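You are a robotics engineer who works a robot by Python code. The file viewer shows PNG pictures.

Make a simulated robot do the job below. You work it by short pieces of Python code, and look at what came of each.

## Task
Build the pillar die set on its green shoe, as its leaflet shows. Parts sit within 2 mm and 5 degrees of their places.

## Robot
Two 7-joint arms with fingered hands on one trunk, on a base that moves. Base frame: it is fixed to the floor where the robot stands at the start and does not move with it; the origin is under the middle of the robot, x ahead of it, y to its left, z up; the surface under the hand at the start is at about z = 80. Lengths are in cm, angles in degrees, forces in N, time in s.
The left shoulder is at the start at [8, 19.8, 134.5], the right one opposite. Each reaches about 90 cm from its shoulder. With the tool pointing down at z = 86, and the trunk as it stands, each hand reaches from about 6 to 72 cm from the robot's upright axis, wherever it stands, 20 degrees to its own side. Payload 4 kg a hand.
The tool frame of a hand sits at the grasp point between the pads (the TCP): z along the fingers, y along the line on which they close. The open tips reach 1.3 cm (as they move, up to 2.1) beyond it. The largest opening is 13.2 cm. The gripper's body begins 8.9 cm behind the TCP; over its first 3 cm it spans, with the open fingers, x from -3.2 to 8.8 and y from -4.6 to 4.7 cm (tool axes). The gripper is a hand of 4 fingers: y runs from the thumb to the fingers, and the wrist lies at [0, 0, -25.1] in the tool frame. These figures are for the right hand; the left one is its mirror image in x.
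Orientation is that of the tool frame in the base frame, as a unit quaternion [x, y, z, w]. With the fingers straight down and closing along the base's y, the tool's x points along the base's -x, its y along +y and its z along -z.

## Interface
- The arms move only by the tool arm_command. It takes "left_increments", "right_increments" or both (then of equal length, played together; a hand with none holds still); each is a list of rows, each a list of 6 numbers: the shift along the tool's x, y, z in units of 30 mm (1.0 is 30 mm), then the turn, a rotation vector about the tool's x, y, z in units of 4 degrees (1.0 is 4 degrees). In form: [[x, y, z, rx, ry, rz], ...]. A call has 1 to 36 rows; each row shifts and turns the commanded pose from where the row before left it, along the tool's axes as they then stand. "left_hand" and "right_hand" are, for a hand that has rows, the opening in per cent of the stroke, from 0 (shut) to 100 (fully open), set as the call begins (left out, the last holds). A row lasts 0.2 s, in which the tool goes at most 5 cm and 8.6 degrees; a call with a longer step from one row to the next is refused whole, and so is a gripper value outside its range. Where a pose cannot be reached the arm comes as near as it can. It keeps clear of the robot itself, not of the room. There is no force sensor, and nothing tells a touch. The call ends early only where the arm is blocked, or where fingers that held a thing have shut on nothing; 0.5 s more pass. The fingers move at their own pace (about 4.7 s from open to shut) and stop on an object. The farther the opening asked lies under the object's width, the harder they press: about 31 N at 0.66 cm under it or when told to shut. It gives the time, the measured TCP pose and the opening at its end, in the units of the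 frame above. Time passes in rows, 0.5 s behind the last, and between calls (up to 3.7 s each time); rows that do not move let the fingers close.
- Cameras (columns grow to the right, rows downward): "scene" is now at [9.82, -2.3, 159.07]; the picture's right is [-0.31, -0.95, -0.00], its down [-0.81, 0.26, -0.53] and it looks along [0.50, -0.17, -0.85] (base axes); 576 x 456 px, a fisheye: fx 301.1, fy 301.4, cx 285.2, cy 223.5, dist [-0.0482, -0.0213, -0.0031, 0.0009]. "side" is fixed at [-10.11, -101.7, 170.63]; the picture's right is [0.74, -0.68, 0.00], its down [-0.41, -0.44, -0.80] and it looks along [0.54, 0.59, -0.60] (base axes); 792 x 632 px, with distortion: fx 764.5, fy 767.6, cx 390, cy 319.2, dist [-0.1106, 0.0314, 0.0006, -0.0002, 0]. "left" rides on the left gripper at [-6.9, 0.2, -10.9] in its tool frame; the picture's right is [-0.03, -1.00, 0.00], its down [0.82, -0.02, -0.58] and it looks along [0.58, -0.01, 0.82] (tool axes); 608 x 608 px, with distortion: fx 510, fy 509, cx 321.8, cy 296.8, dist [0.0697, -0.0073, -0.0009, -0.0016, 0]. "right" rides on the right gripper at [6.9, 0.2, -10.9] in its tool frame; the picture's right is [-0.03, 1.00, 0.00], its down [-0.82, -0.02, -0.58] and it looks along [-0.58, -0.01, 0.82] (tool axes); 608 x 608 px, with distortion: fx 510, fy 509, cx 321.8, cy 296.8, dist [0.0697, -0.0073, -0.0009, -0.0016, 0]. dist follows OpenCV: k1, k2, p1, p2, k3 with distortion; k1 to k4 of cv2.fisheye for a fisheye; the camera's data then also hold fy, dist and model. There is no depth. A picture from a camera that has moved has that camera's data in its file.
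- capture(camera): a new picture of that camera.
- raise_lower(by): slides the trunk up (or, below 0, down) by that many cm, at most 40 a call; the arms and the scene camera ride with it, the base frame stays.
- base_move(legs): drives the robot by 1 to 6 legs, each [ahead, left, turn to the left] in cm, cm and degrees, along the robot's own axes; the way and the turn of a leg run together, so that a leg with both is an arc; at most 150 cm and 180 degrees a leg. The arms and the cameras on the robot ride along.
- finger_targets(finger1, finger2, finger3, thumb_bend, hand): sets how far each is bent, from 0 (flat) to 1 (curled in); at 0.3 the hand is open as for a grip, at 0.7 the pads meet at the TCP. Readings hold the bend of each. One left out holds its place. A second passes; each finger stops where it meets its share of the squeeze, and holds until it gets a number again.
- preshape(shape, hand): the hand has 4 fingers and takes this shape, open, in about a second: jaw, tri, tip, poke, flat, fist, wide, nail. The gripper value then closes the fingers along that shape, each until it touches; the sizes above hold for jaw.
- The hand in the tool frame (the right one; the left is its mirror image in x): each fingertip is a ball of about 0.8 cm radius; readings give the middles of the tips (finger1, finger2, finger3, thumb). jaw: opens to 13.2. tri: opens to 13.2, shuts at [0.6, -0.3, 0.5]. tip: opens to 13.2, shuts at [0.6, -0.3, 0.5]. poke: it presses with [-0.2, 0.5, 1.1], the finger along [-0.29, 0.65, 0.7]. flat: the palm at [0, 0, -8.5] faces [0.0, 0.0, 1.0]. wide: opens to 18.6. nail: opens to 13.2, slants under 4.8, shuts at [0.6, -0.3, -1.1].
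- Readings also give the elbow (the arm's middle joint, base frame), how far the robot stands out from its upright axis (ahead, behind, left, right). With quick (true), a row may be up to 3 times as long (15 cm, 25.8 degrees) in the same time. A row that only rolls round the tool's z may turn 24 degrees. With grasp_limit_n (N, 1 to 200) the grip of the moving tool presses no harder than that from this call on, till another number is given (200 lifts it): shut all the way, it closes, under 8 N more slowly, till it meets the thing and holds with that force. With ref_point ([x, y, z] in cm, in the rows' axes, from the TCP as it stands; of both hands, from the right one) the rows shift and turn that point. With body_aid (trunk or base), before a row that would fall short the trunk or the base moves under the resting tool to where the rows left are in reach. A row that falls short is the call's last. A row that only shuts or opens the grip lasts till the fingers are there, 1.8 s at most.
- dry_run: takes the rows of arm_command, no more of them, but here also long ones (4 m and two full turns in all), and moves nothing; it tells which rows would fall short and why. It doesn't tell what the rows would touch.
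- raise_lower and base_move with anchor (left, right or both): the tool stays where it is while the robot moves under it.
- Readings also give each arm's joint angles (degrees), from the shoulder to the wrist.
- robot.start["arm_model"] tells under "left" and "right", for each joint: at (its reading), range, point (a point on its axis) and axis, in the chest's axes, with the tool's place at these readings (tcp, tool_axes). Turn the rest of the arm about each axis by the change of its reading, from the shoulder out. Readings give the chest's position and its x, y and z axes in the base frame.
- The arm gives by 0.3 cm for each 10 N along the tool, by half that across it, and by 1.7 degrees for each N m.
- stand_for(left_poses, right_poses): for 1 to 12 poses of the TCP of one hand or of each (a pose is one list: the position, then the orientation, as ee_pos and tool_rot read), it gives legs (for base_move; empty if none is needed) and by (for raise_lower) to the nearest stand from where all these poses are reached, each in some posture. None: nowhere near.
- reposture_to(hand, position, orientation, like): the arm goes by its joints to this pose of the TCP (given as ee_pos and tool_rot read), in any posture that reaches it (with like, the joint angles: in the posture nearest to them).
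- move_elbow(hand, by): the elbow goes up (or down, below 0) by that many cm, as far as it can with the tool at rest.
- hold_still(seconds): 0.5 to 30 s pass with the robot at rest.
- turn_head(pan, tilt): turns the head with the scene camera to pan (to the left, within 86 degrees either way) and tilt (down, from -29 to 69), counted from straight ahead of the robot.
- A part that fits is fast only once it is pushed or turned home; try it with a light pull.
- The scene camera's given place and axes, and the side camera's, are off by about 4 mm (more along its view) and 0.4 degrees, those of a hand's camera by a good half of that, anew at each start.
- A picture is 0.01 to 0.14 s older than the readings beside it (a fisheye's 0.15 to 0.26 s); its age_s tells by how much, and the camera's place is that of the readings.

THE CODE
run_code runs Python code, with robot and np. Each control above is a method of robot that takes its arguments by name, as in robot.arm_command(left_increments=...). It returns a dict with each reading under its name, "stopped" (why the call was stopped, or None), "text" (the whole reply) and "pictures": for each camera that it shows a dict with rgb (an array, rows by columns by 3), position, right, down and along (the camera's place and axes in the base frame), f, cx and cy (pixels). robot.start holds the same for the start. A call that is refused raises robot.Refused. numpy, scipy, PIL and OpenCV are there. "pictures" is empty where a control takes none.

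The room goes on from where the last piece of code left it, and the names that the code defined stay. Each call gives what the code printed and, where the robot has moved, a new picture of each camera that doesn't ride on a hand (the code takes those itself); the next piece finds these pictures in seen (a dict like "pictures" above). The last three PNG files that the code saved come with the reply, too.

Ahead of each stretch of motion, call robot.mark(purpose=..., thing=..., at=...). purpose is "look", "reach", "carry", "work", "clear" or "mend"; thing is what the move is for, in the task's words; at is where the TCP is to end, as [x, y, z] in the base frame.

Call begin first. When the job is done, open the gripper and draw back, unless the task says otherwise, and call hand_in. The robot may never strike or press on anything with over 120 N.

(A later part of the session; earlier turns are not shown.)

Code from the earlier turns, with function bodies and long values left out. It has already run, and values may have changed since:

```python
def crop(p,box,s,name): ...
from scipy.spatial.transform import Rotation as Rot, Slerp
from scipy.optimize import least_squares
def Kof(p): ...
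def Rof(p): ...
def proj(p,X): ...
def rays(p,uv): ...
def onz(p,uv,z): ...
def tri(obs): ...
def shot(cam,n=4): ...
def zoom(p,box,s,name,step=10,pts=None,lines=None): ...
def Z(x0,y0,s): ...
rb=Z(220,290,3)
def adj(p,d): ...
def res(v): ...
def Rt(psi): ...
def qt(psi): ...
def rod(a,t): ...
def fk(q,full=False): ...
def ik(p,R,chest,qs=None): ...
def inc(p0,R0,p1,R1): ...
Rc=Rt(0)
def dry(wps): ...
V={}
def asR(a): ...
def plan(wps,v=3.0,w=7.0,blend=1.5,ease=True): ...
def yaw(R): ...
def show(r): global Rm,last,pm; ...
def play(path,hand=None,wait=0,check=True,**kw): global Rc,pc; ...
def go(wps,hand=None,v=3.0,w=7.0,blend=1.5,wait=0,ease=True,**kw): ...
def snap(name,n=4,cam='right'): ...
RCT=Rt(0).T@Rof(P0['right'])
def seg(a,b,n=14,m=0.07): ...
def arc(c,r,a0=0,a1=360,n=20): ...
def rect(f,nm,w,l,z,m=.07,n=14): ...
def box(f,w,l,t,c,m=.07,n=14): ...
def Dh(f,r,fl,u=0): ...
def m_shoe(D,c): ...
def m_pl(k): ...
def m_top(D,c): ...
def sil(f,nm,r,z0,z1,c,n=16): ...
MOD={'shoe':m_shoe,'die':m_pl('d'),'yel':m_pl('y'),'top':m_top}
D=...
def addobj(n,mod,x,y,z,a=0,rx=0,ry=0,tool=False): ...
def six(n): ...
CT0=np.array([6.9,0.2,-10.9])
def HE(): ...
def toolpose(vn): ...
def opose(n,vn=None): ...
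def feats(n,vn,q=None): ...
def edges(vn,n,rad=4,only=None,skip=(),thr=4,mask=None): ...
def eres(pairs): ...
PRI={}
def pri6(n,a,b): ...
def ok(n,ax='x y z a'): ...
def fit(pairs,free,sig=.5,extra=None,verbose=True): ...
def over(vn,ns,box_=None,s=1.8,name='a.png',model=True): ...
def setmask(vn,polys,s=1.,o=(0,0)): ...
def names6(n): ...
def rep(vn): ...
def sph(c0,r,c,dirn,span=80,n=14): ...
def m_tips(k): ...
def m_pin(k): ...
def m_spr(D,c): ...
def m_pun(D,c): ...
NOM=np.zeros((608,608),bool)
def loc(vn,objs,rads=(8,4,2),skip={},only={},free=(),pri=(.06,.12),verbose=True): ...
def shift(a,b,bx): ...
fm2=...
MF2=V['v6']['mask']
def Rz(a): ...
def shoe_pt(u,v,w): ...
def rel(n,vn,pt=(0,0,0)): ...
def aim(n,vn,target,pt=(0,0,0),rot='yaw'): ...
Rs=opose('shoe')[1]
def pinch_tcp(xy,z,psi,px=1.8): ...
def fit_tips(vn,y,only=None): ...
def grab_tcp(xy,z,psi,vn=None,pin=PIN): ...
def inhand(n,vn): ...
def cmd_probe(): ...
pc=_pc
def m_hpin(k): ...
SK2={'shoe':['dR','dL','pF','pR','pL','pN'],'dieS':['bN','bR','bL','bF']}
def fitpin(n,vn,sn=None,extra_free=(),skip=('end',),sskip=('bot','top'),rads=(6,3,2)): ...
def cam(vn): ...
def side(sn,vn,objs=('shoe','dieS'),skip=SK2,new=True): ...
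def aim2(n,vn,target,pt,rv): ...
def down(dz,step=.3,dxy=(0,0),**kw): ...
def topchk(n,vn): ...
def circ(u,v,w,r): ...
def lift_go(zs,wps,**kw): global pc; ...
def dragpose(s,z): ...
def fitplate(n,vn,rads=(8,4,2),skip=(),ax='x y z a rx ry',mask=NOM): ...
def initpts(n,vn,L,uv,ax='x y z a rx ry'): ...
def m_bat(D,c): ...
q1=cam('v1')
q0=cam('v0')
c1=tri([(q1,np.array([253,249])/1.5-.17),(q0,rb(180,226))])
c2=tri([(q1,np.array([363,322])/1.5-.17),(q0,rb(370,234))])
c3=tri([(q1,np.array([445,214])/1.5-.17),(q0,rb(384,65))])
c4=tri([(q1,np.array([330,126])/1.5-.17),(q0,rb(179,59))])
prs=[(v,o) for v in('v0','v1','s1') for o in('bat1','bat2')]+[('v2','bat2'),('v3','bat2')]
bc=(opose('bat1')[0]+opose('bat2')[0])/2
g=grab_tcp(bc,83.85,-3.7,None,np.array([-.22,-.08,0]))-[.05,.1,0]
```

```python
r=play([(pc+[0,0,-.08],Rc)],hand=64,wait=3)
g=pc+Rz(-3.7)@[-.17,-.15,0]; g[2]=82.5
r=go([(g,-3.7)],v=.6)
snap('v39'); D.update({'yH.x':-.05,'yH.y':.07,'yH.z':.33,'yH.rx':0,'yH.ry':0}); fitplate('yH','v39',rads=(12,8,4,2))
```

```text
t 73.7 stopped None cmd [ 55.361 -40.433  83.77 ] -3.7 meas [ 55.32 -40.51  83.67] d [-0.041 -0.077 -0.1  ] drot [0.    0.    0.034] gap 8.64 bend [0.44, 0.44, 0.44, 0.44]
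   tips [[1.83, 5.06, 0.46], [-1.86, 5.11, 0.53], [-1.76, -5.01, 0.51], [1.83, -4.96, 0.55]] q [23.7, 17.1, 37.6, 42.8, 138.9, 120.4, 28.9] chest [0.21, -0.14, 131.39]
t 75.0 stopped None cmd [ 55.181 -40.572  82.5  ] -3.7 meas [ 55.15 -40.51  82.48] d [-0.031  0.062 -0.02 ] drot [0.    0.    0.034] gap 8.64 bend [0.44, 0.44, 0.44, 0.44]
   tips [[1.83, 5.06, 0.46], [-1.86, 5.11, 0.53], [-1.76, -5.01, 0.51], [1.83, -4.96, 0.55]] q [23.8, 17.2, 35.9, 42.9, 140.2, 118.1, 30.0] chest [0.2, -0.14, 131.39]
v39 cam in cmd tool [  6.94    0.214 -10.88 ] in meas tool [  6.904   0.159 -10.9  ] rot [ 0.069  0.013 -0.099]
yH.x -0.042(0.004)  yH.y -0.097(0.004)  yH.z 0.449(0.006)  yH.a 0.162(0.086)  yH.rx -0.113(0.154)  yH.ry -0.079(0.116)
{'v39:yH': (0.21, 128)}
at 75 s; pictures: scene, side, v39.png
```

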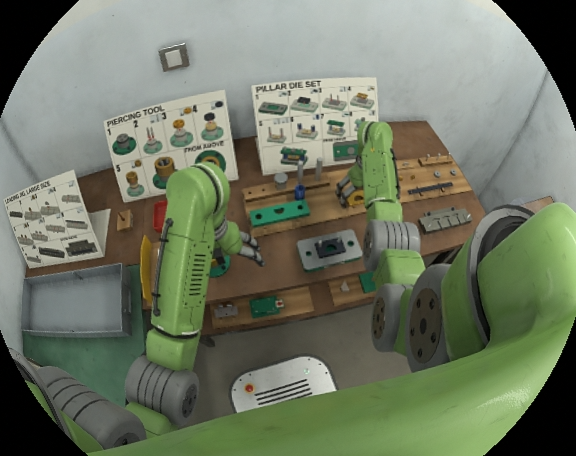

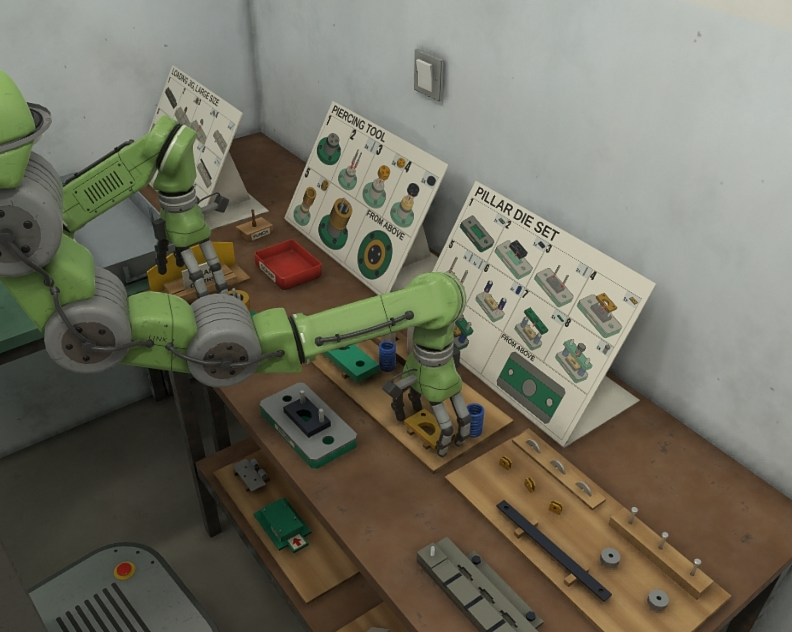

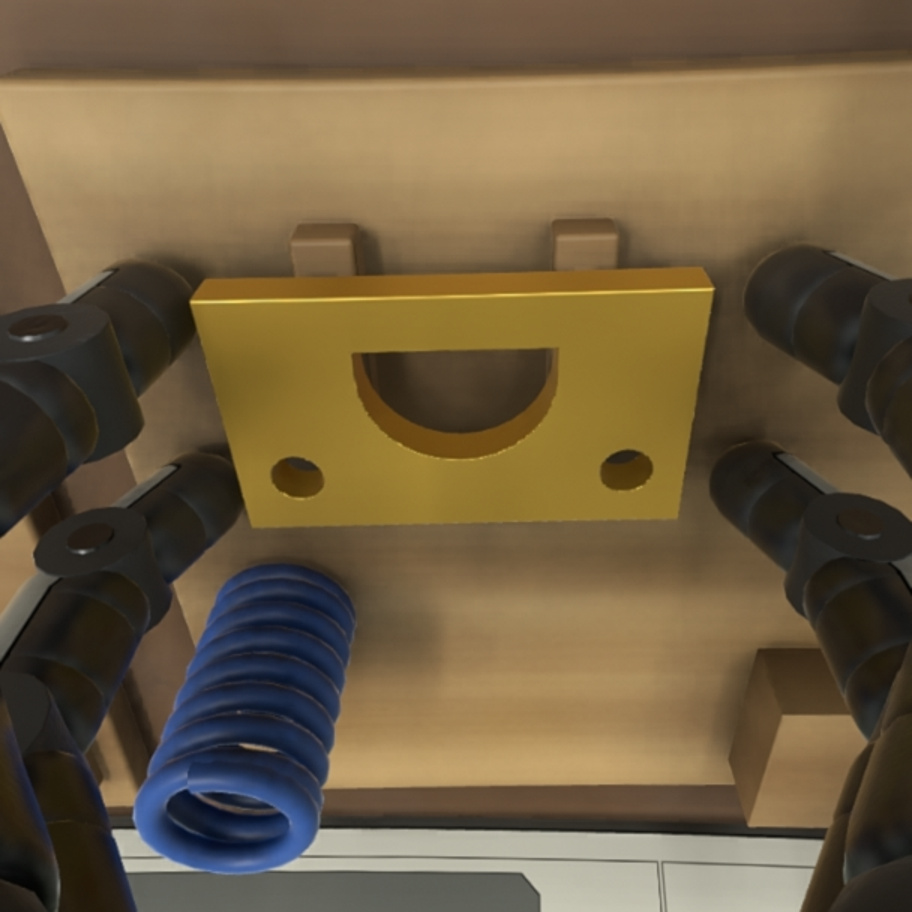

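```python
r=play([(pc+Rz(-3.7)@[0,-.14,.11],Rc)],hand=0,wait=6,grasp_limit_n=12)
snap('v40'); D['yH.y']=.05; D['yH.z']=.35; fitplate('yH','v40')
```

```text
t 76.4 stopped None cmd [ 55.172 -40.711  82.61 ] -3.7 meas [ 55.11 -40.6   82.43] d [-0.062  0.111 -0.18 ] drot [ 0.114 -0.004  0.034] gap 7.05 bend [0.49, 0.49, 0.49, 0.48]
   tips [[1.81, 4.31, 0.46], [-1.83, 4.37, 0.61], [-1.74, -4.38, 0.44], [1.78, -4.3, 0.44]] q [24.0, 17.3, 36.0, 42.8, 140.2, 118.2, 29.7] chest [0.22, -0.15, 131.38]
v40 cam in cmd tool [  6.985   0.121 -10.76 ] in meas tool [  6.916   0.04  -10.94 ] rot [ 0.038 -0.029 -0.057]
yH.x -0.034(0.004)  yH.y 0.057(0.004)  yH.z 0.402(0.007)  yH.a 0.475(0.097)  yH.rx -0.019(0.164)  yH.ry -0.061(0.126)
{'v40:yH': (0.22, 127)}
at 76 s; pictures: scene, side, v40.png
```

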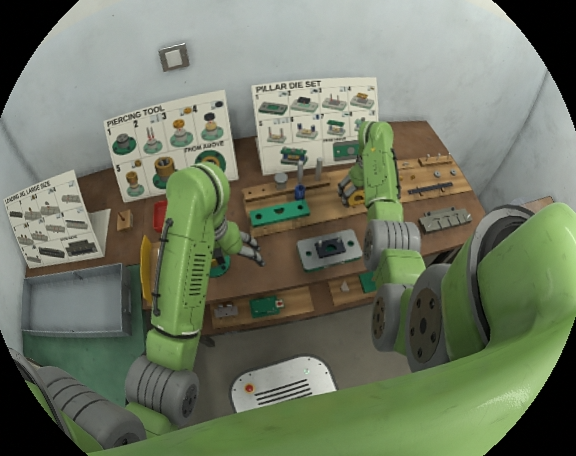

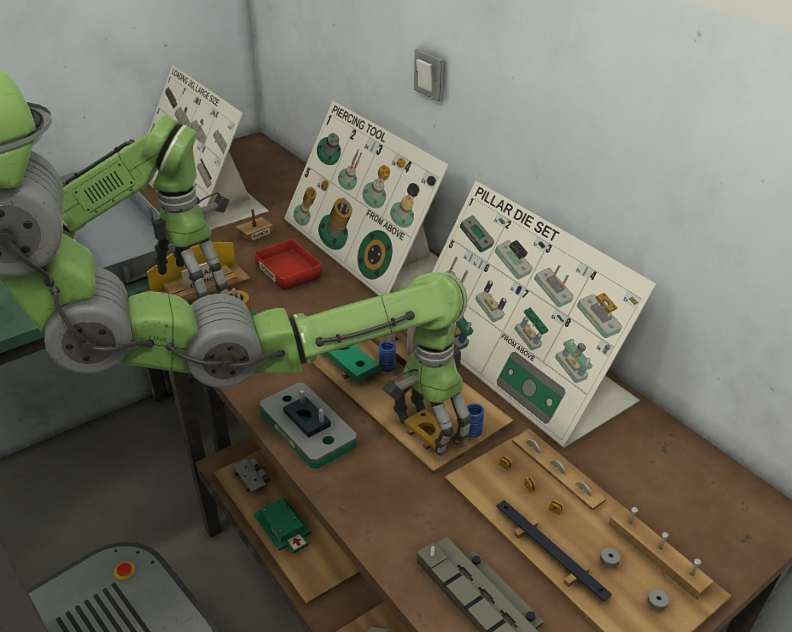

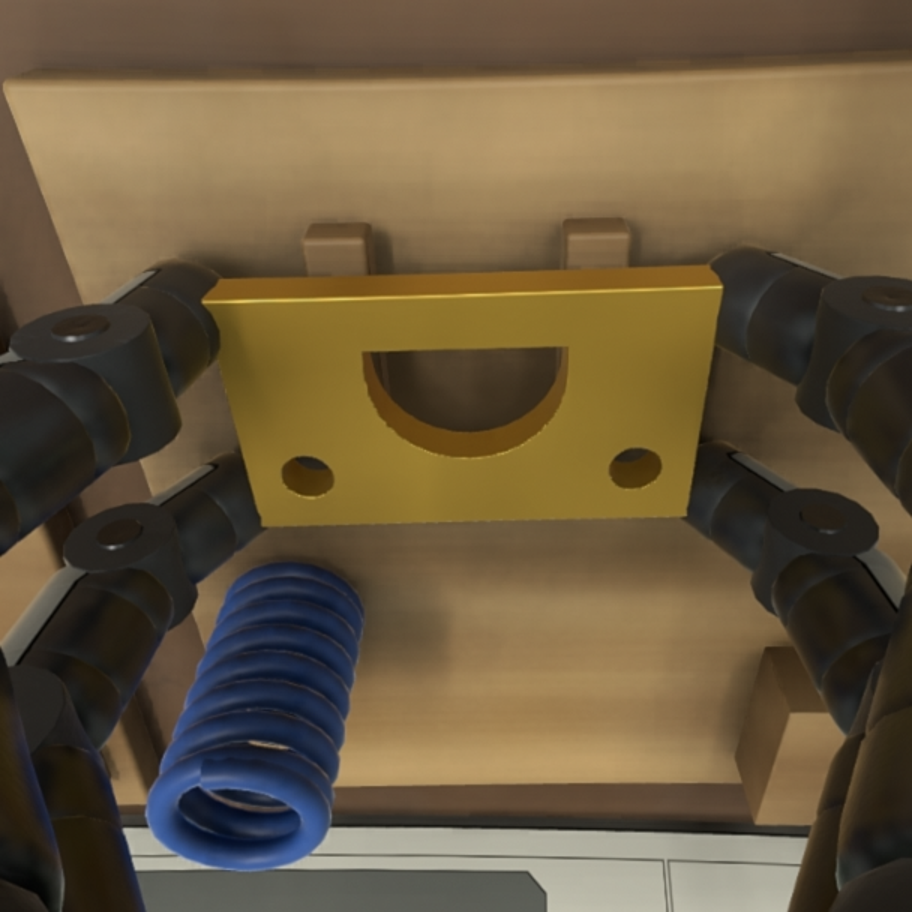

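```python
robot.mark(purpose='carry',thing='yellow plate',at=[41.8,-25.4,84.05])
r=play([(pc+[0,0,z],Rc) for z in(.3,.8,1.4)])
snap('v41'); fitplate('yH','v41')
```

```text
t 77.5 stopped None cmd [ 55.172 -40.711  84.01 ] -3.7 meas [ 55.09 -40.8   83.89] d [-0.082 -0.089 -0.12 ] drot [0.118 0.111 0.031] gap 7.05 bend [0.49, 0.49, 0.49, 0.48]
   tips [[1.81, 4.31, 0.46], [-1.83, 4.37, 0.61], [-1.74, -4.38, 0.44], [1.78, -4.3, 0.44]] q [24.0, 16.7, 38.1, 43.1, 138.5, 121.1, 28.1] chest [0.23, -0.16, 131.38]
v41 cam in cmd tool [  6.902   0.086 -10.77 ] in meas tool [  6.848   0.205 -10.876] rot [ 0.12   0.023 -0.017]
yH.x -0.028(0.004)  yH.y 0.064(0.004)  yH.z 0.387(0.007)  yH.a 0.412(0.095)  yH.rx -0.201(0.163)  yH.ry 0.014(0.122)
{'v41:yH': (0.23, 128)}
at 77 s; pictures: scene, side, v41.png
```

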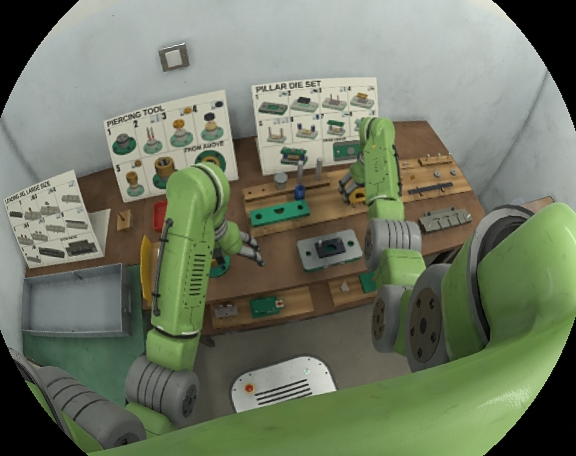

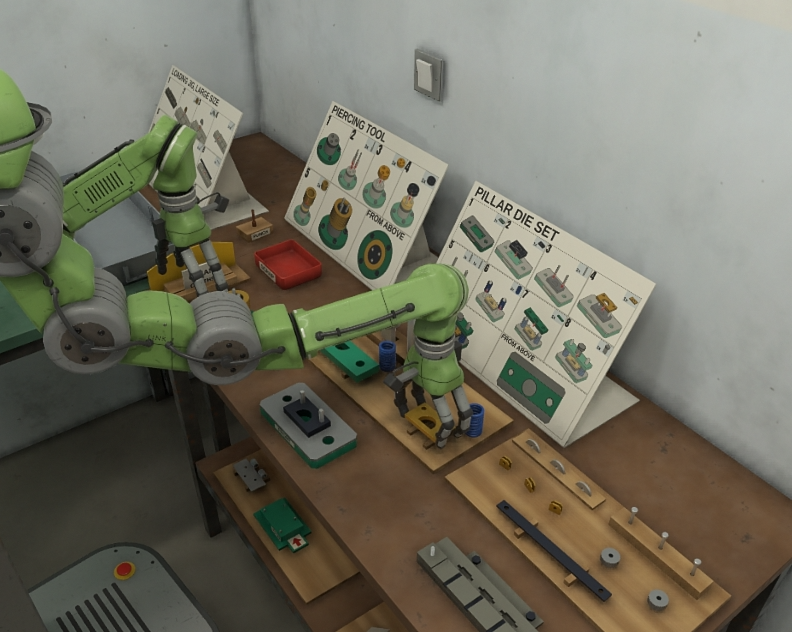

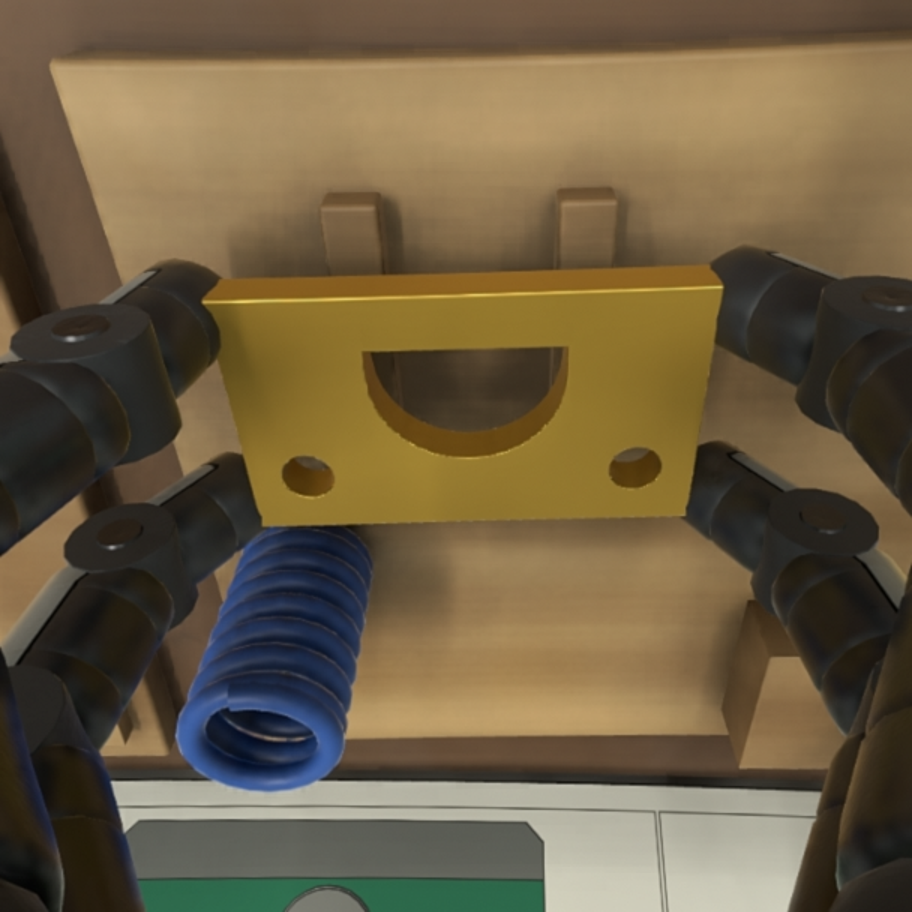

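```python
r=go([([52,-36.5,87.5],-4.2),([45.3,-26.4,88],-4.85)],v=2.6,wait=1)
snap('v42'); fitplate('yH','v42')
ym=[(203,302),(218,277),(712,263),(725,287),(690,520),(258,528)]
setmask('v42',fm2+[ym],1.5); MFY=V['v42']['mask']
pp=loc('v42',['shoe','dieS','top'],skip={**SK2,'dieS':SK2['dieS']+['dR','dL']})
def m_ds(D,c):
    f={}; sil(f,'s',D['dsr'],-.45,-1.95,c,12); f['top']=arc([0,0,0],D['dsrt'],n=24); return f
MOD['ds']=m_ds
for n in('dR','dL'):
    PRI[n+'.rx']=(0,1.);PRI[n+'.ry']=(0,1.)
def foot():
    return np.concatenate([(rel(n,None,(0,0,-4.3))[0][:2]-[1.1,v])/.012 for n,v in(('dR',-2.8),('dL',2.8))])
for rad in(4,2):
    prs=[(v,'dR') for v in('v26','v28','v29','v30','v42')]+[('v30','dL'),('v42','dL')]
    for a_,b_ in prs: edges(a_,b_,rad,mask=NOM)
    fit(prs,ok('dR','x y z rx ry')+ok('dL','x y z rx ry')+['dsrt','dsr'],verbose=rad==2,extra=foot)
print(rel('dR',None),rel('dL',None))
over('v42',['dR','dL','dieS','shoe'],(50,0,608,220),2.5,'a.png')
```

```text
t 79.8 stopped None cmd [ 45.3 -26.4  88. ] -4.85 meas [ 45.25 -26.39  87.79] d [-0.05  0.01 -0.21] drot [-0.114  0.005 -0.423] gap 7.05 bend [0.49, 0.49, 0.49, 0.48]
   tips [[1.81, 4.31, 0.46], [-1.83, 4.37, 0.61], [-1.74, -4.38, 0.44], [1.78, -4.3, 0.44]] q [9.9, -21.2, 63.3, 68.8, 123.1, 143.7, 28.5] chest [0.17, -0.1, 131.38]
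v42 cam in cmd tool [  6.966   0.362 -10.74 ] in meas tool [  6.916   0.284 -10.951] rot [ 0.166 -0.106  0.488]
yH.x -0.035(0.004)  yH.y 0.061(0.004)  yH.z 0.400(0.007)  yH.a 0.438(0.097)  yH.rx -0.074(0.171)  yH.ry 0.290(0.125)
{'v42:yH': (0.24, 128)}
v42.0 -0.148(0.005)  v42.1 0.130(0.007)  v42.2 0.002(0.006)  v42.3 -0.054(0.063)  v42.4 -0.281(0.043)  v42.5 0.144(0.019)
{'v42:shoe': (0.73, 54), 'v42:dieS': (0.38, 68), 'v42:top': (0.32, 75)}
v42 reported-cmd [-0.041  0.076 -0.147] [-0.174 -0.091 -0.488] fit [-0.148  0.13   0.002 -0.054 -0.281  0.144]
dR.x 42.508(0.005)  dR.y -28.136(0.006)  dR.z 86.003(0.013)  dR.rx -0.201(0.158)  dR.ry -0.088(0.133)  dL.x 42.872(0.007)  dL.y -22.592(0.003)  dL.z 86.090(0.021)  dL.rx 0.164(0.130)  dL.ry -0.891(0.190)  dsrt 0.302(0.001)  dsr 0.404(0.001)
{'v26:dR': (0.16, 44), 'v28:dR': (0.14, 45), 'v29:dR': (0.15, 48), 'v30:dR': (0.11, 48), 'v42:dR': (0.35, 46), 'v30:dL': (0.16, 47), 'v42:dL': (0.15, 48)}
(array([ 1.093, -2.772,  3.471]), array([-0.197, -0.096,  4.451])) (array([1.025, 2.784, 3.557]), array([ 0.198, -0.884,  4.451]))
at 80 s; pictures: scene, side, v42.png, a.png
```

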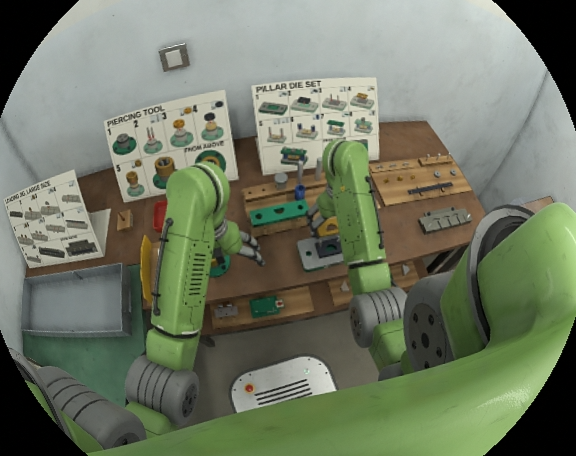

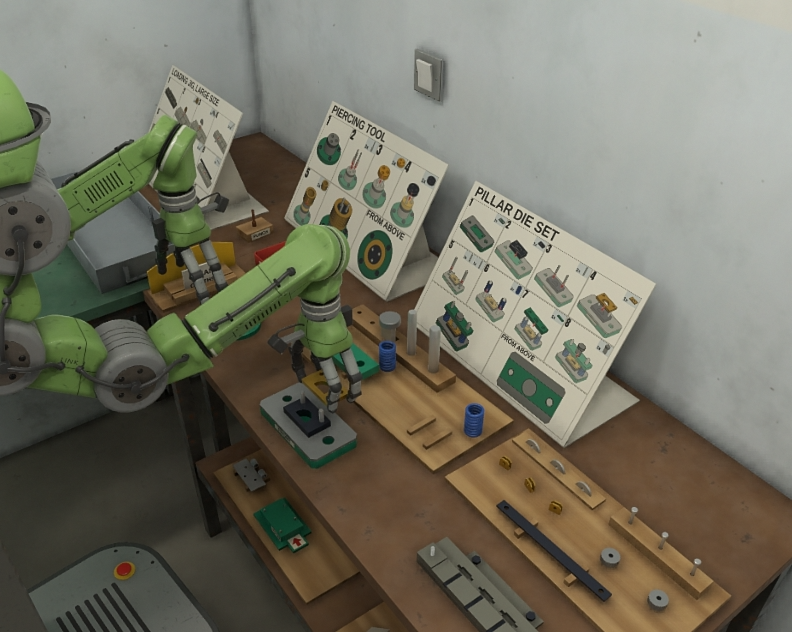

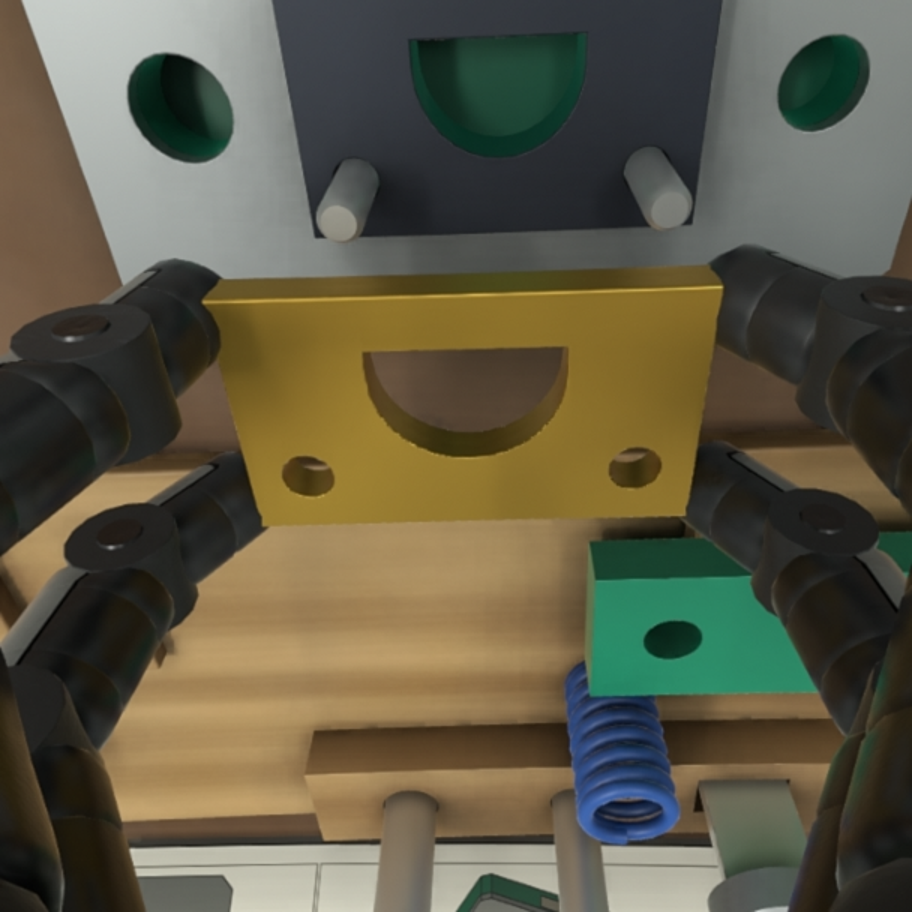

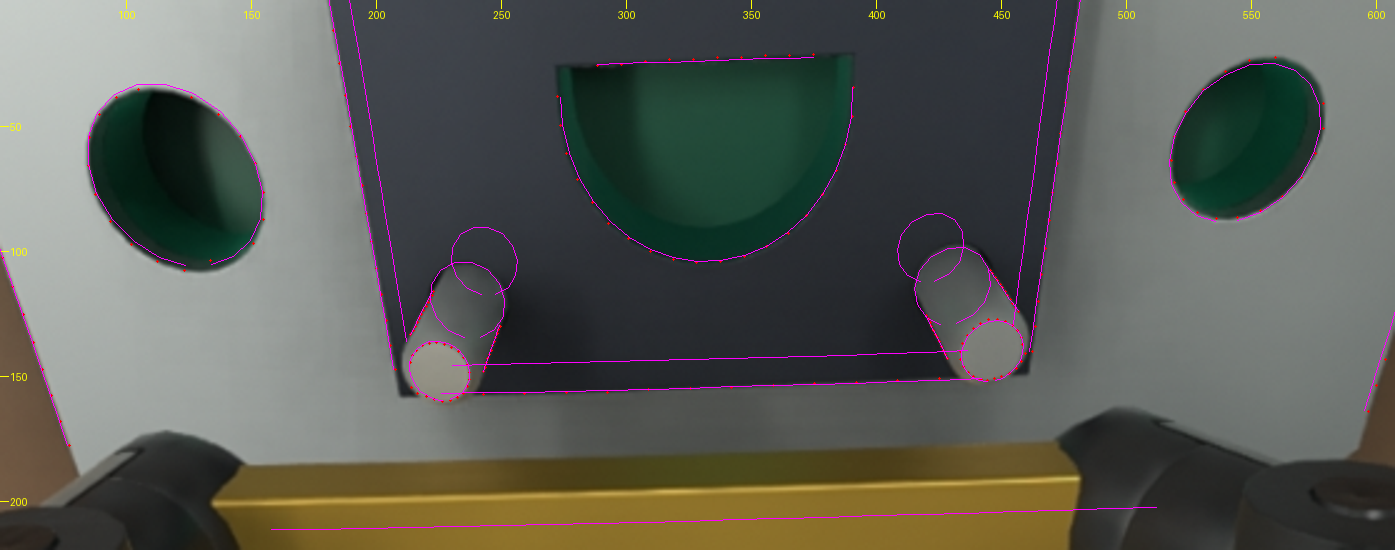

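```python
def init_rep(vn):
    p=V[vn]; Rr_=Rof(p)@RCT.T; d=np.r_[p['position']-Rr_@CT0-p['pc']+[-.08,.08,.05],np.degrees(Rot.from_matrix(Rr_@p['Rc'].T).as_rotvec())+[.08,.12,0]]
    for i in range(6): D[vn+'.%d'%i]=d[i]
SK3={**SK2,'dieS':SK2['dieS']+['dR','dL']}
init_rep('v42'); pp=loc('v42',['shoe','dieS'],skip=SK3,rads=(8,6,4,3,2,2),pri=(.15,.3))
pp=loc('v42',['shoe','dieS','top'],skip=SK3,rads=(6,4,3,2,2),pri=(.15,.3))
for rad in(4,3,2):
    prs=[(v,'dR') for v in('v26','v28','v29','v30','v42')]+[('v30','dL'),('v42','dL')]
    for a_,b_ in prs: edges(a_,b_,rad,mask=NOM)
    fit(prs,ok('dR','x y z rx ry')+ok('dL','x y z rx ry')+['dsrt','dsr'],verbose=rad==2,extra=foot)
print(rel('dR',None),rel('dL',None))
over('v42',['dR','dL','dieS','shoe'],(50,0,608,220),2.5,'a.png');over('s37',['dR','dL','dieS'],(280,378,340,440),15,'b.png')
```

```text
v42.0 -0.119(0.013)  v42.1 0.105(0.007)  v42.2 -0.047(0.010)  v42.3 -0.147(0.058)  v42.4 0.141(0.149)  v42.5 -0.350(0.032)
{'v42:shoe': (0.18, 57), 'v42:dieS': (0.22, 69)}
v42 reported-cmd [-0.041  0.076 -0.147] [-0.174 -0.091 -0.488] fit [-0.119  0.105 -0.047 -0.147  0.141 -0.35 ]
v42.0 -0.151(0.005)  v42.1 0.146(0.007)  v42.2 -0.008(0.006)  v42.3 -0.234(0.070)  v42.4 -0.409(0.047)  v42.5 0.136(0.020)
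{'v42:shoe': (0.69, 53), 'v42:dieS': (0.4, 68), 'v42:top': (0.33, 75)}
v42 reported-cmd [-0.041  0.076 -0.147] [-0.174 -0.091 -0.488] fit [-0.151  0.146 -0.008 -0.234 -0.409  0.136]
dR.x 42.497(0.005)  dR.y -28.120(0.006)  dR.z 86.034(0.013)  dR.rx -0.405(0.161)  dR.ry -0.221(0.134)  dL.x 42.861(0.007)  dL.y -22.590(0.003)  dL.z 86.122(0.021)  dL.rx 0.107(0.130)  dL.ry -1.048(0.191)  dsrt 0.301(0.001)  dsr 0.403(0.001)
{'v26:dR': (0.18, 44), 'v28:dR': (0.12, 45), 'v29:dR': (0.22, 48), 'v30:dR': (0.13, 48), 'v42:dR': (0.42, 46), 'v30:dL': (0.17, 47), 'v42:dL': (0.15, 48)}
(array([ 1.08 , -2.756,  3.501]), array([-0.396, -0.237,  4.451])) (array([1.014, 2.785, 3.589]), array([ 0.147, -1.043,  4.451]))
at 80 s; pictures: a.png, b.png
```

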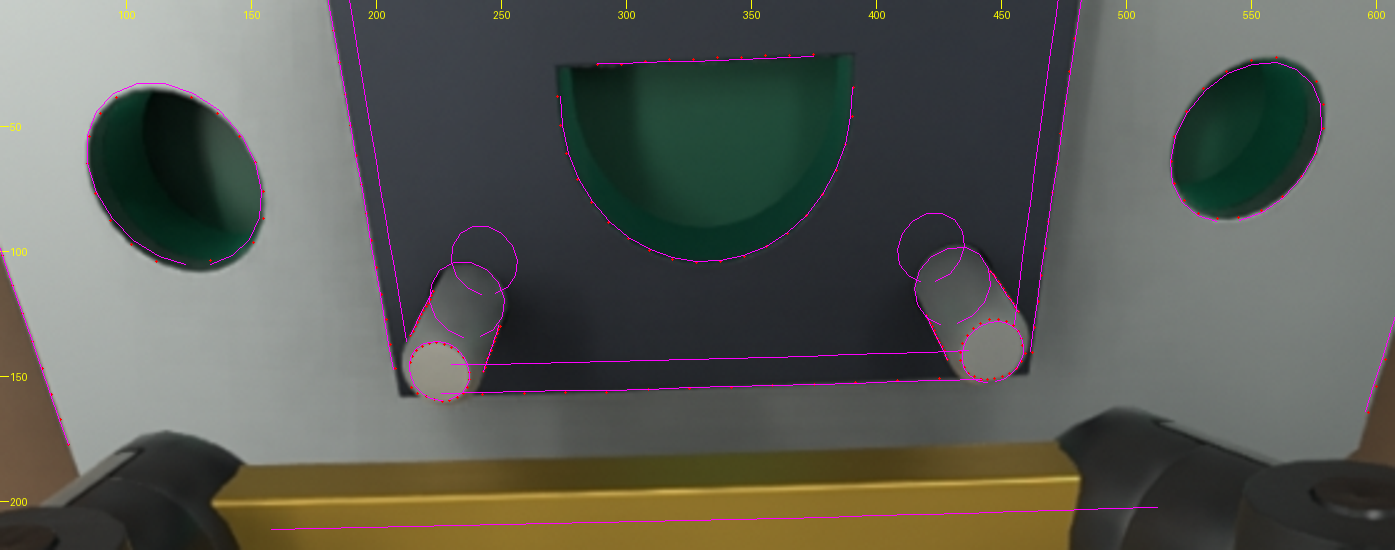

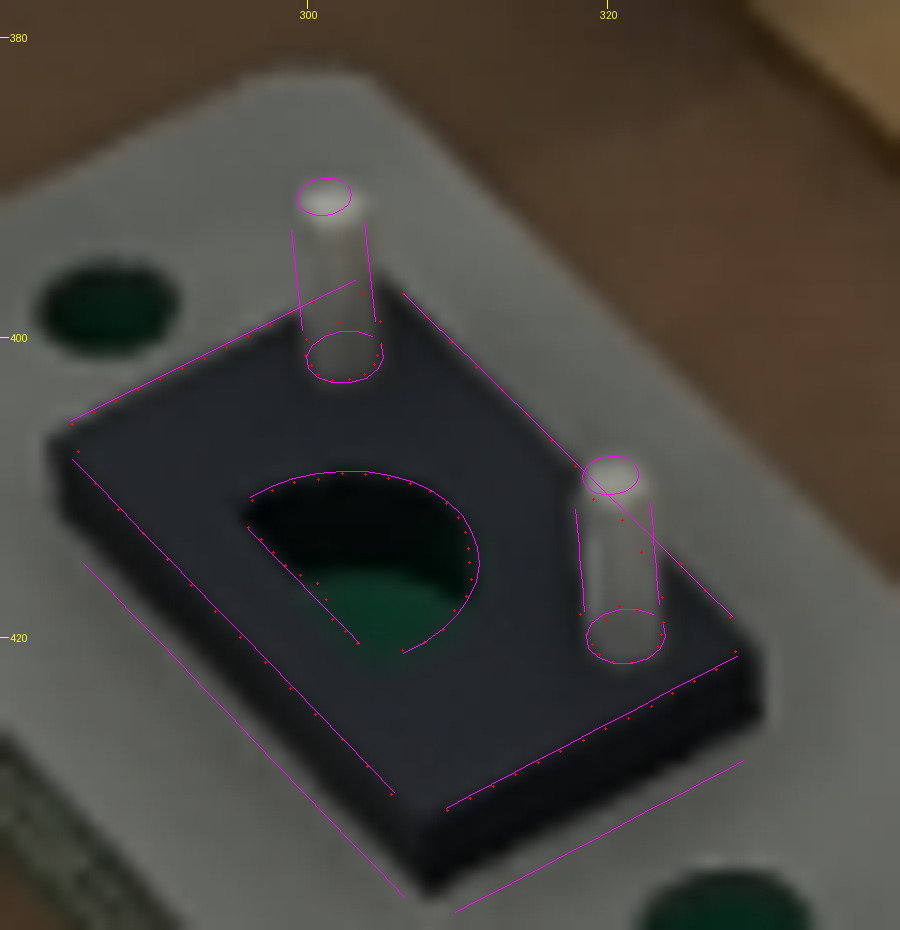

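```python
init_rep('v42'); pp=loc('v42',['shoe','dieS','pb','ps','sp2'],skip={**SK3,'pb':['top'],'ps':['top']},rads=(8,4,3,2),pri=(.15,.3))
addobj('top2','top',*[D['top.'+k] for k in 'xyza'])
for rad in(6,4,2): edges('v42','top2',rad); fit([('v42','top2')],ok('top2','x y a'),verbose=rad==2)
for rad in(4,3,2):
    prs=[(v,'dR') for v in('v26','v28','v29','v30','v42')]+[('v30','dL'),('v42','dL')]
    for a_,b_ in prs: edges(a_,b_,rad,mask=NOM)
    fit(prs,ok('dR','x y z rx ry')+ok('dL','x y z rx ry')+['dsrt','dsr'],verbose=rad==2,extra=foot)
print(rel('dR',None),rel('dL',None))
```

```text
v42.0 -0.134(0.005)  v42.1 0.141(0.007)  v42.2 -0.030(0.006)  v42.3 -0.265(0.062)  v42.4 -0.229(0.038)  v42.5 0.038(0.015)
{'v42:shoe': (0.58, 57), 'v42:dieS': (0.42, 68), 'v42:pb': (0.57, 10), 'v42:ps': (0.29, 10), 'v42:sp2': (0.44, 68)}
v42 reported-cmd [-0.041  0.076 -0.147] [-0.174 -0.091 -0.488] fit [-0.134  0.141 -0.03  -0.265 -0.229  0.038]
top2.x 56.715(0.018)  top2.y -15.479(0.004)  top2.a 176.589(0.162)
{'v42:top2': (0.14, 75)}
dR.x 42.497(0.005)  dR.y -28.120(0.006)  dR.z 86.034(0.013)  dR.rx -0.403(0.161)  dR.ry -0.218(0.134)  dL.x 42.880(0.007)  dL.y -22.593(0.003)  dL.z 86.073(0.020)  dL.rx 0.106(0.127)  dL.ry -0.840(0.188)  dsrt 0.301(0.001)  dsr 0.404(0.001)
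{'v26:dR': (0.19, 44), 'v28:dR': (0.13, 45), 'v29:dR': (0.22, 48), 'v30:dR': (0.12, 48), 'v42:dR': (0.47, 47), 'v30:dL': (0.16, 47), 'v42:dL': (0.11, 48)}
(array([ 1.08 , -2.756,  3.501]), array([-0.394, -0.234,  4.451])) (array([1.033, 2.784, 3.541]), array([ 0.138, -0.835,  4.451]))
at 80 s; pictures: none, as the robot has not moved
```

```python
V['s42']=shot('side',8); V['s42']['with']='v42'
for nm,bx in dict(shoeNear=(295,445,345,472),boardCorner=(415,450,460,475),spr1=(455,398,515,440),rack=(420,320,460,390),toplate=(355,345,380,385),other=(520,500,620,600),leaf=(500,350,570,420)).items():
    print(nm,shift('s1','s26',bx),shift('s1','s42',bx))
init_rep('v42'); pp=loc('v42',['shoe','dieS'],skip=SK3,rads=(8,4,3,2),pri=(.15,.15))
PRI['dsrt']=(.305,.01)
def foot():
    return np.r_[np.concatenate([(rel(n,None,(0,0,-4.3))[0][:2]-[1.1,v])/.012 for n,v in(('dR',-2.8),('dL',2.8))])]
for rad in(4,3,2):
    prs=[(v,'dR') for v in('v26','v28','v29','v30','v42')]+[('v30','dL'),('v42','dL')]
    for a_,b_ in prs: edges(a_,b_,rad,mask=NOM)
    fit(prs,ok('dR','x y z rx ry')+ok('dL','x y z rx ry')+['dsrt','dsr'],verbose=rad==2,extra=foot)
print(rel('dR',None),rel('dL',None))
```

```text
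shoeNear (array([ 0.23, -0.01], dtype=float32), 0.99) (array([ 0.17, -0.03], dtype=float32), 0.99)
boardCorner (array([-0.02, -0.06], dtype=float32), 1.0) (array([-0.29,  0.86], dtype=float32), 0.98)
spr1 (array([ 0.12, -0.06], dtype=float32), 0.78) (array([0.3 , 0.71], dtype=float32), 0.76)
rack (array([-0.21, -0.12], dtype=float32), 0.6) (array([0.02, 0.29], dtype=float32), 0.59)
toplate (array([-0.07, -0.08], dtype=float32), 0.74) (array([ 0.96, -0.11], dtype=float32), 0.72)
other (array([0.01, 0.01], dtype=float32), 1.0) (array([0.01, 0.01], dtype=float32), 1.0)
leaf (array([-0.03, -0.  ], dtype=float32), 1.0) (array([-0.04,  0.02], dtype=float32), 1.0)
v42.0 -0.124(0.010)  v42.1 0.105(0.006)  v42.2 -0.044(0.008)  v42.3 -0.138(0.053)  v42.4 0.084(0.112)  v42.5 -0.334(0.031)
{'v42:shoe': (0.18, 58), 'v42:dieS': (0.22, 69)}
v42 reported-cmd [-0.041  0.076 -0.147] [-0.174 -0.091 -0.488] fit [-0.124  0.105 -0.044 -0.138  0.084 -0.334]
dR.x 42.516(0.005)  dR.y -28.149(0.006)  dR.z 85.979(0.012)  dR.rx -0.140(0.152)  dR.ry -0.036(0.129)  dL.x 42.923(0.006)  dL.y -22.598(0.003)  dL.z 85.987(0.019)  dL.rx 0.109(0.122)  dL.ry -0.338(0.183)  dsrt 0.302(0.001)  dsr 0.405(0.001)
{'v26:dR': (0.13, 44), 'v28:dR': (0.14, 45), 'v29:dR': (0.11, 48), 'v30:dR': (0.09, 48), 'v42:dR': (0.12, 47), 'v30:dL': (0.09, 47), 'v42:dL': (0.07, 48)}
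(array([ 1.102, -2.784,  3.446]), array([-0.138, -0.042,  4.451])) (array([1.076, 2.782, 3.454]), array([ 0.122, -0.333,  4.451]))
at 80 s; pictures: none, as the robot has not moved
```

```python
D['yH.rx']=-.1;D['yH.ry']=.1
p1,R1=aim('yH','v42',(-.01,0,3.45+.25),(0,0,-.76)); R1=Rz(-.15)@R1
r=go([(p1+[.3,0,.9],R1),(p1,R1)],v=1.2,blend=.4,wait=1)
snap('v43'); V['v43']['mask']=MFY; init_rep('v43')
pp=loc('v43',['shoe','dieS'],skip=SK3,pri=(.15,.15))
print(rel('yH','v43',(1.1,-2.8,-.76)),rel('yH','v43',(1.1,2.8,-.76)))
over('v43',['dR','dL','dieS','shoe','yH'],name='v43.png')
```

```text
t 81.3 stopped None cmd [ 41.78  -25.454  86.637] -4.7 meas [ 41.79 -25.31  86.57] d [ 0.01   0.144 -0.067] drot [-0.119 -0.11   0.005] gap 7.05 bend [0.49, 0.49, 0.49, 0.49]
   tips [[1.81, 4.31, 0.46], [-1.83, 4.37, 0.61], [-1.74, -4.38, 0.44], [1.78, -4.3, 0.44]] q [9.3, -28.9, 62.5, 76.6, 124.3, 142.2, 29.8] chest [0.27, -0.07, 131.32]
v43 cam in cmd tool [  6.939   0.316 -10.823] in meas tool [  6.915   0.151 -10.905] rot [ 0.235 -0.17  -0.019]
v43.0 -0.063(0.008)  v43.1 0.111(0.010)  v43.2 0.051(0.013)  v43.3 -0.027(0.090)  v43.4 0.042(0.095)  v43.5 0.005(0.036)
{'v43:shoe': (0.26, 56), 'v43:dieS': (0.18, 30)}
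v43 reported-cmd [-0.001  0.074 -0.056] [-0.248 -0.15   0.019] fit [-0.063  0.111  0.051 -0.027  0.042  0.005]
(array([ 1.16 , -2.784,  3.799]), array([-0.13 ,  0.14 ,  0.189])) (array([1.141, 2.816, 3.787]), array([-0.13 ,  0.14 ,  0.189]))
at 81 s; pictures: scene, side, v43.png
```

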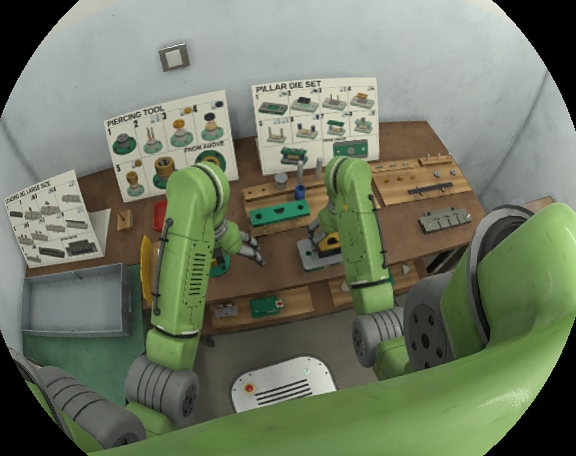

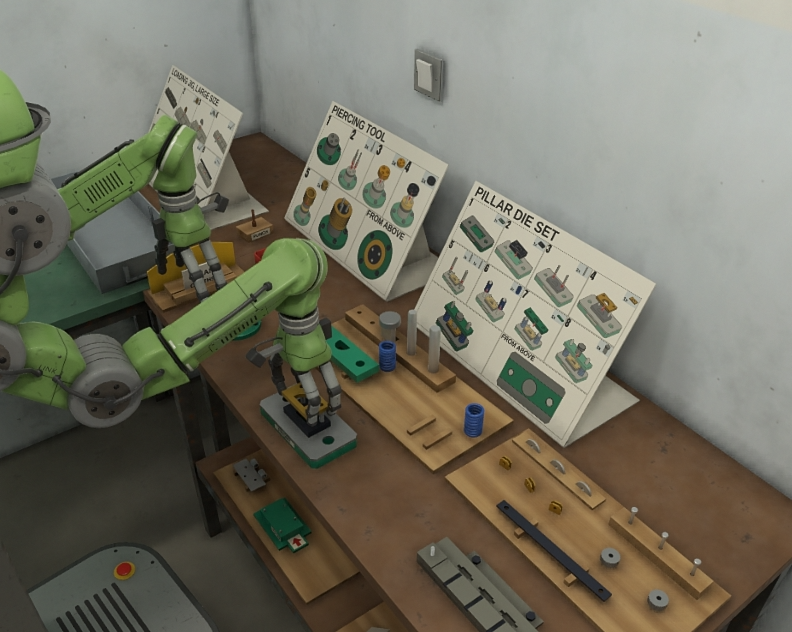

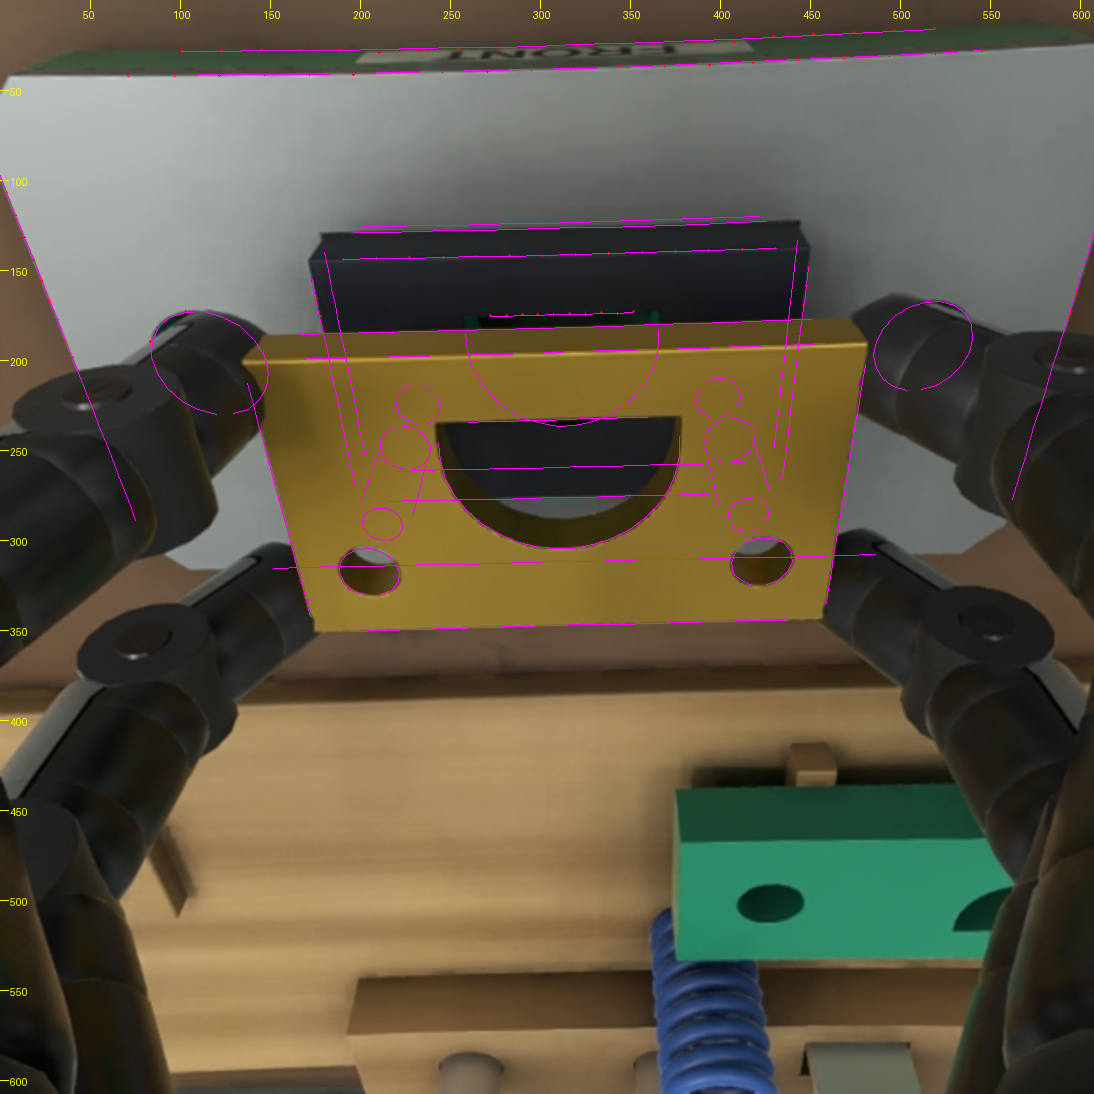

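```python
p0=pc+Rs@[-.055,-.015,0]
r=play([(p0+[0,0,-z],Rc) for z in(.1,.25,.45,.7,.95)])
snap('v44'); V['v44']['mask']=MFY; init_rep('v44'); fitplate('yH','v44',skip=['dR','dL'])
pp=loc('v44',['shoe','dieS'],skip=SK3,pri=(.3,.2))
print(rel('yH','v44',(1.1,-2.8,-.76)),rel('yH','v44',(1.1,2.8,-.76)))
```

```text
t 82.6 stopped None cmd [ 41.724 -25.464  85.687] -4.7 meas [ 41.69 -25.33  85.53] d [-0.034  0.134 -0.157] drot [-0.115  0.005  0.005] gap 7.05 bend [0.49, 0.49, 0.49, 0.48]
   tips [[1.81, 4.31, 0.46], [-1.83, 4.37, 0.61], [-1.74, -4.38, 0.44], [1.78, -4.3, 0.44]] q [9.4, -28.3, 60.3, 77.1, 125.8, 140.2, 31.3] chest [0.27, -0.07, 131.33]
v44 cam in cmd tool [  6.938   0.377 -10.803] in meas tool [  6.892   0.224 -10.961] rot [ 0.235 -0.088  0.063]
yH.x -0.029(0.005)  yH.y 0.063(0.005)  yH.z 0.389(0.007)  yH.a 0.420(0.097)  yH.rx -0.173(0.181)  yH.ry 0.066(0.127)
{'v44:yH': (0.17, 99)}
v44.0 -0.096(0.009)  v44.1 -0.038(0.031)  v44.2 -0.238(0.027)  v44.3 -0.055(0.179)  v44.4 0.083(0.114)  v44.5 -0.046(0.044)
{'v44:shoe': (0.14, 44), 'v44:dieS': (0.04, 15)}
v44 reported-cmd [-0.011  0.126 -0.086] [-0.241 -0.069 -0.063] fit [-0.096 -0.038 -0.238 -0.055  0.083 -0.046]
(array([ 1.087, -2.951,  2.555]), array([-0.233,  0.146,  0.12 ])) (array([1.075, 2.649, 2.532]), array([-0.233,  0.146,  0.12 ]))
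at 83 s; pictures: scene, side, v44.png
```

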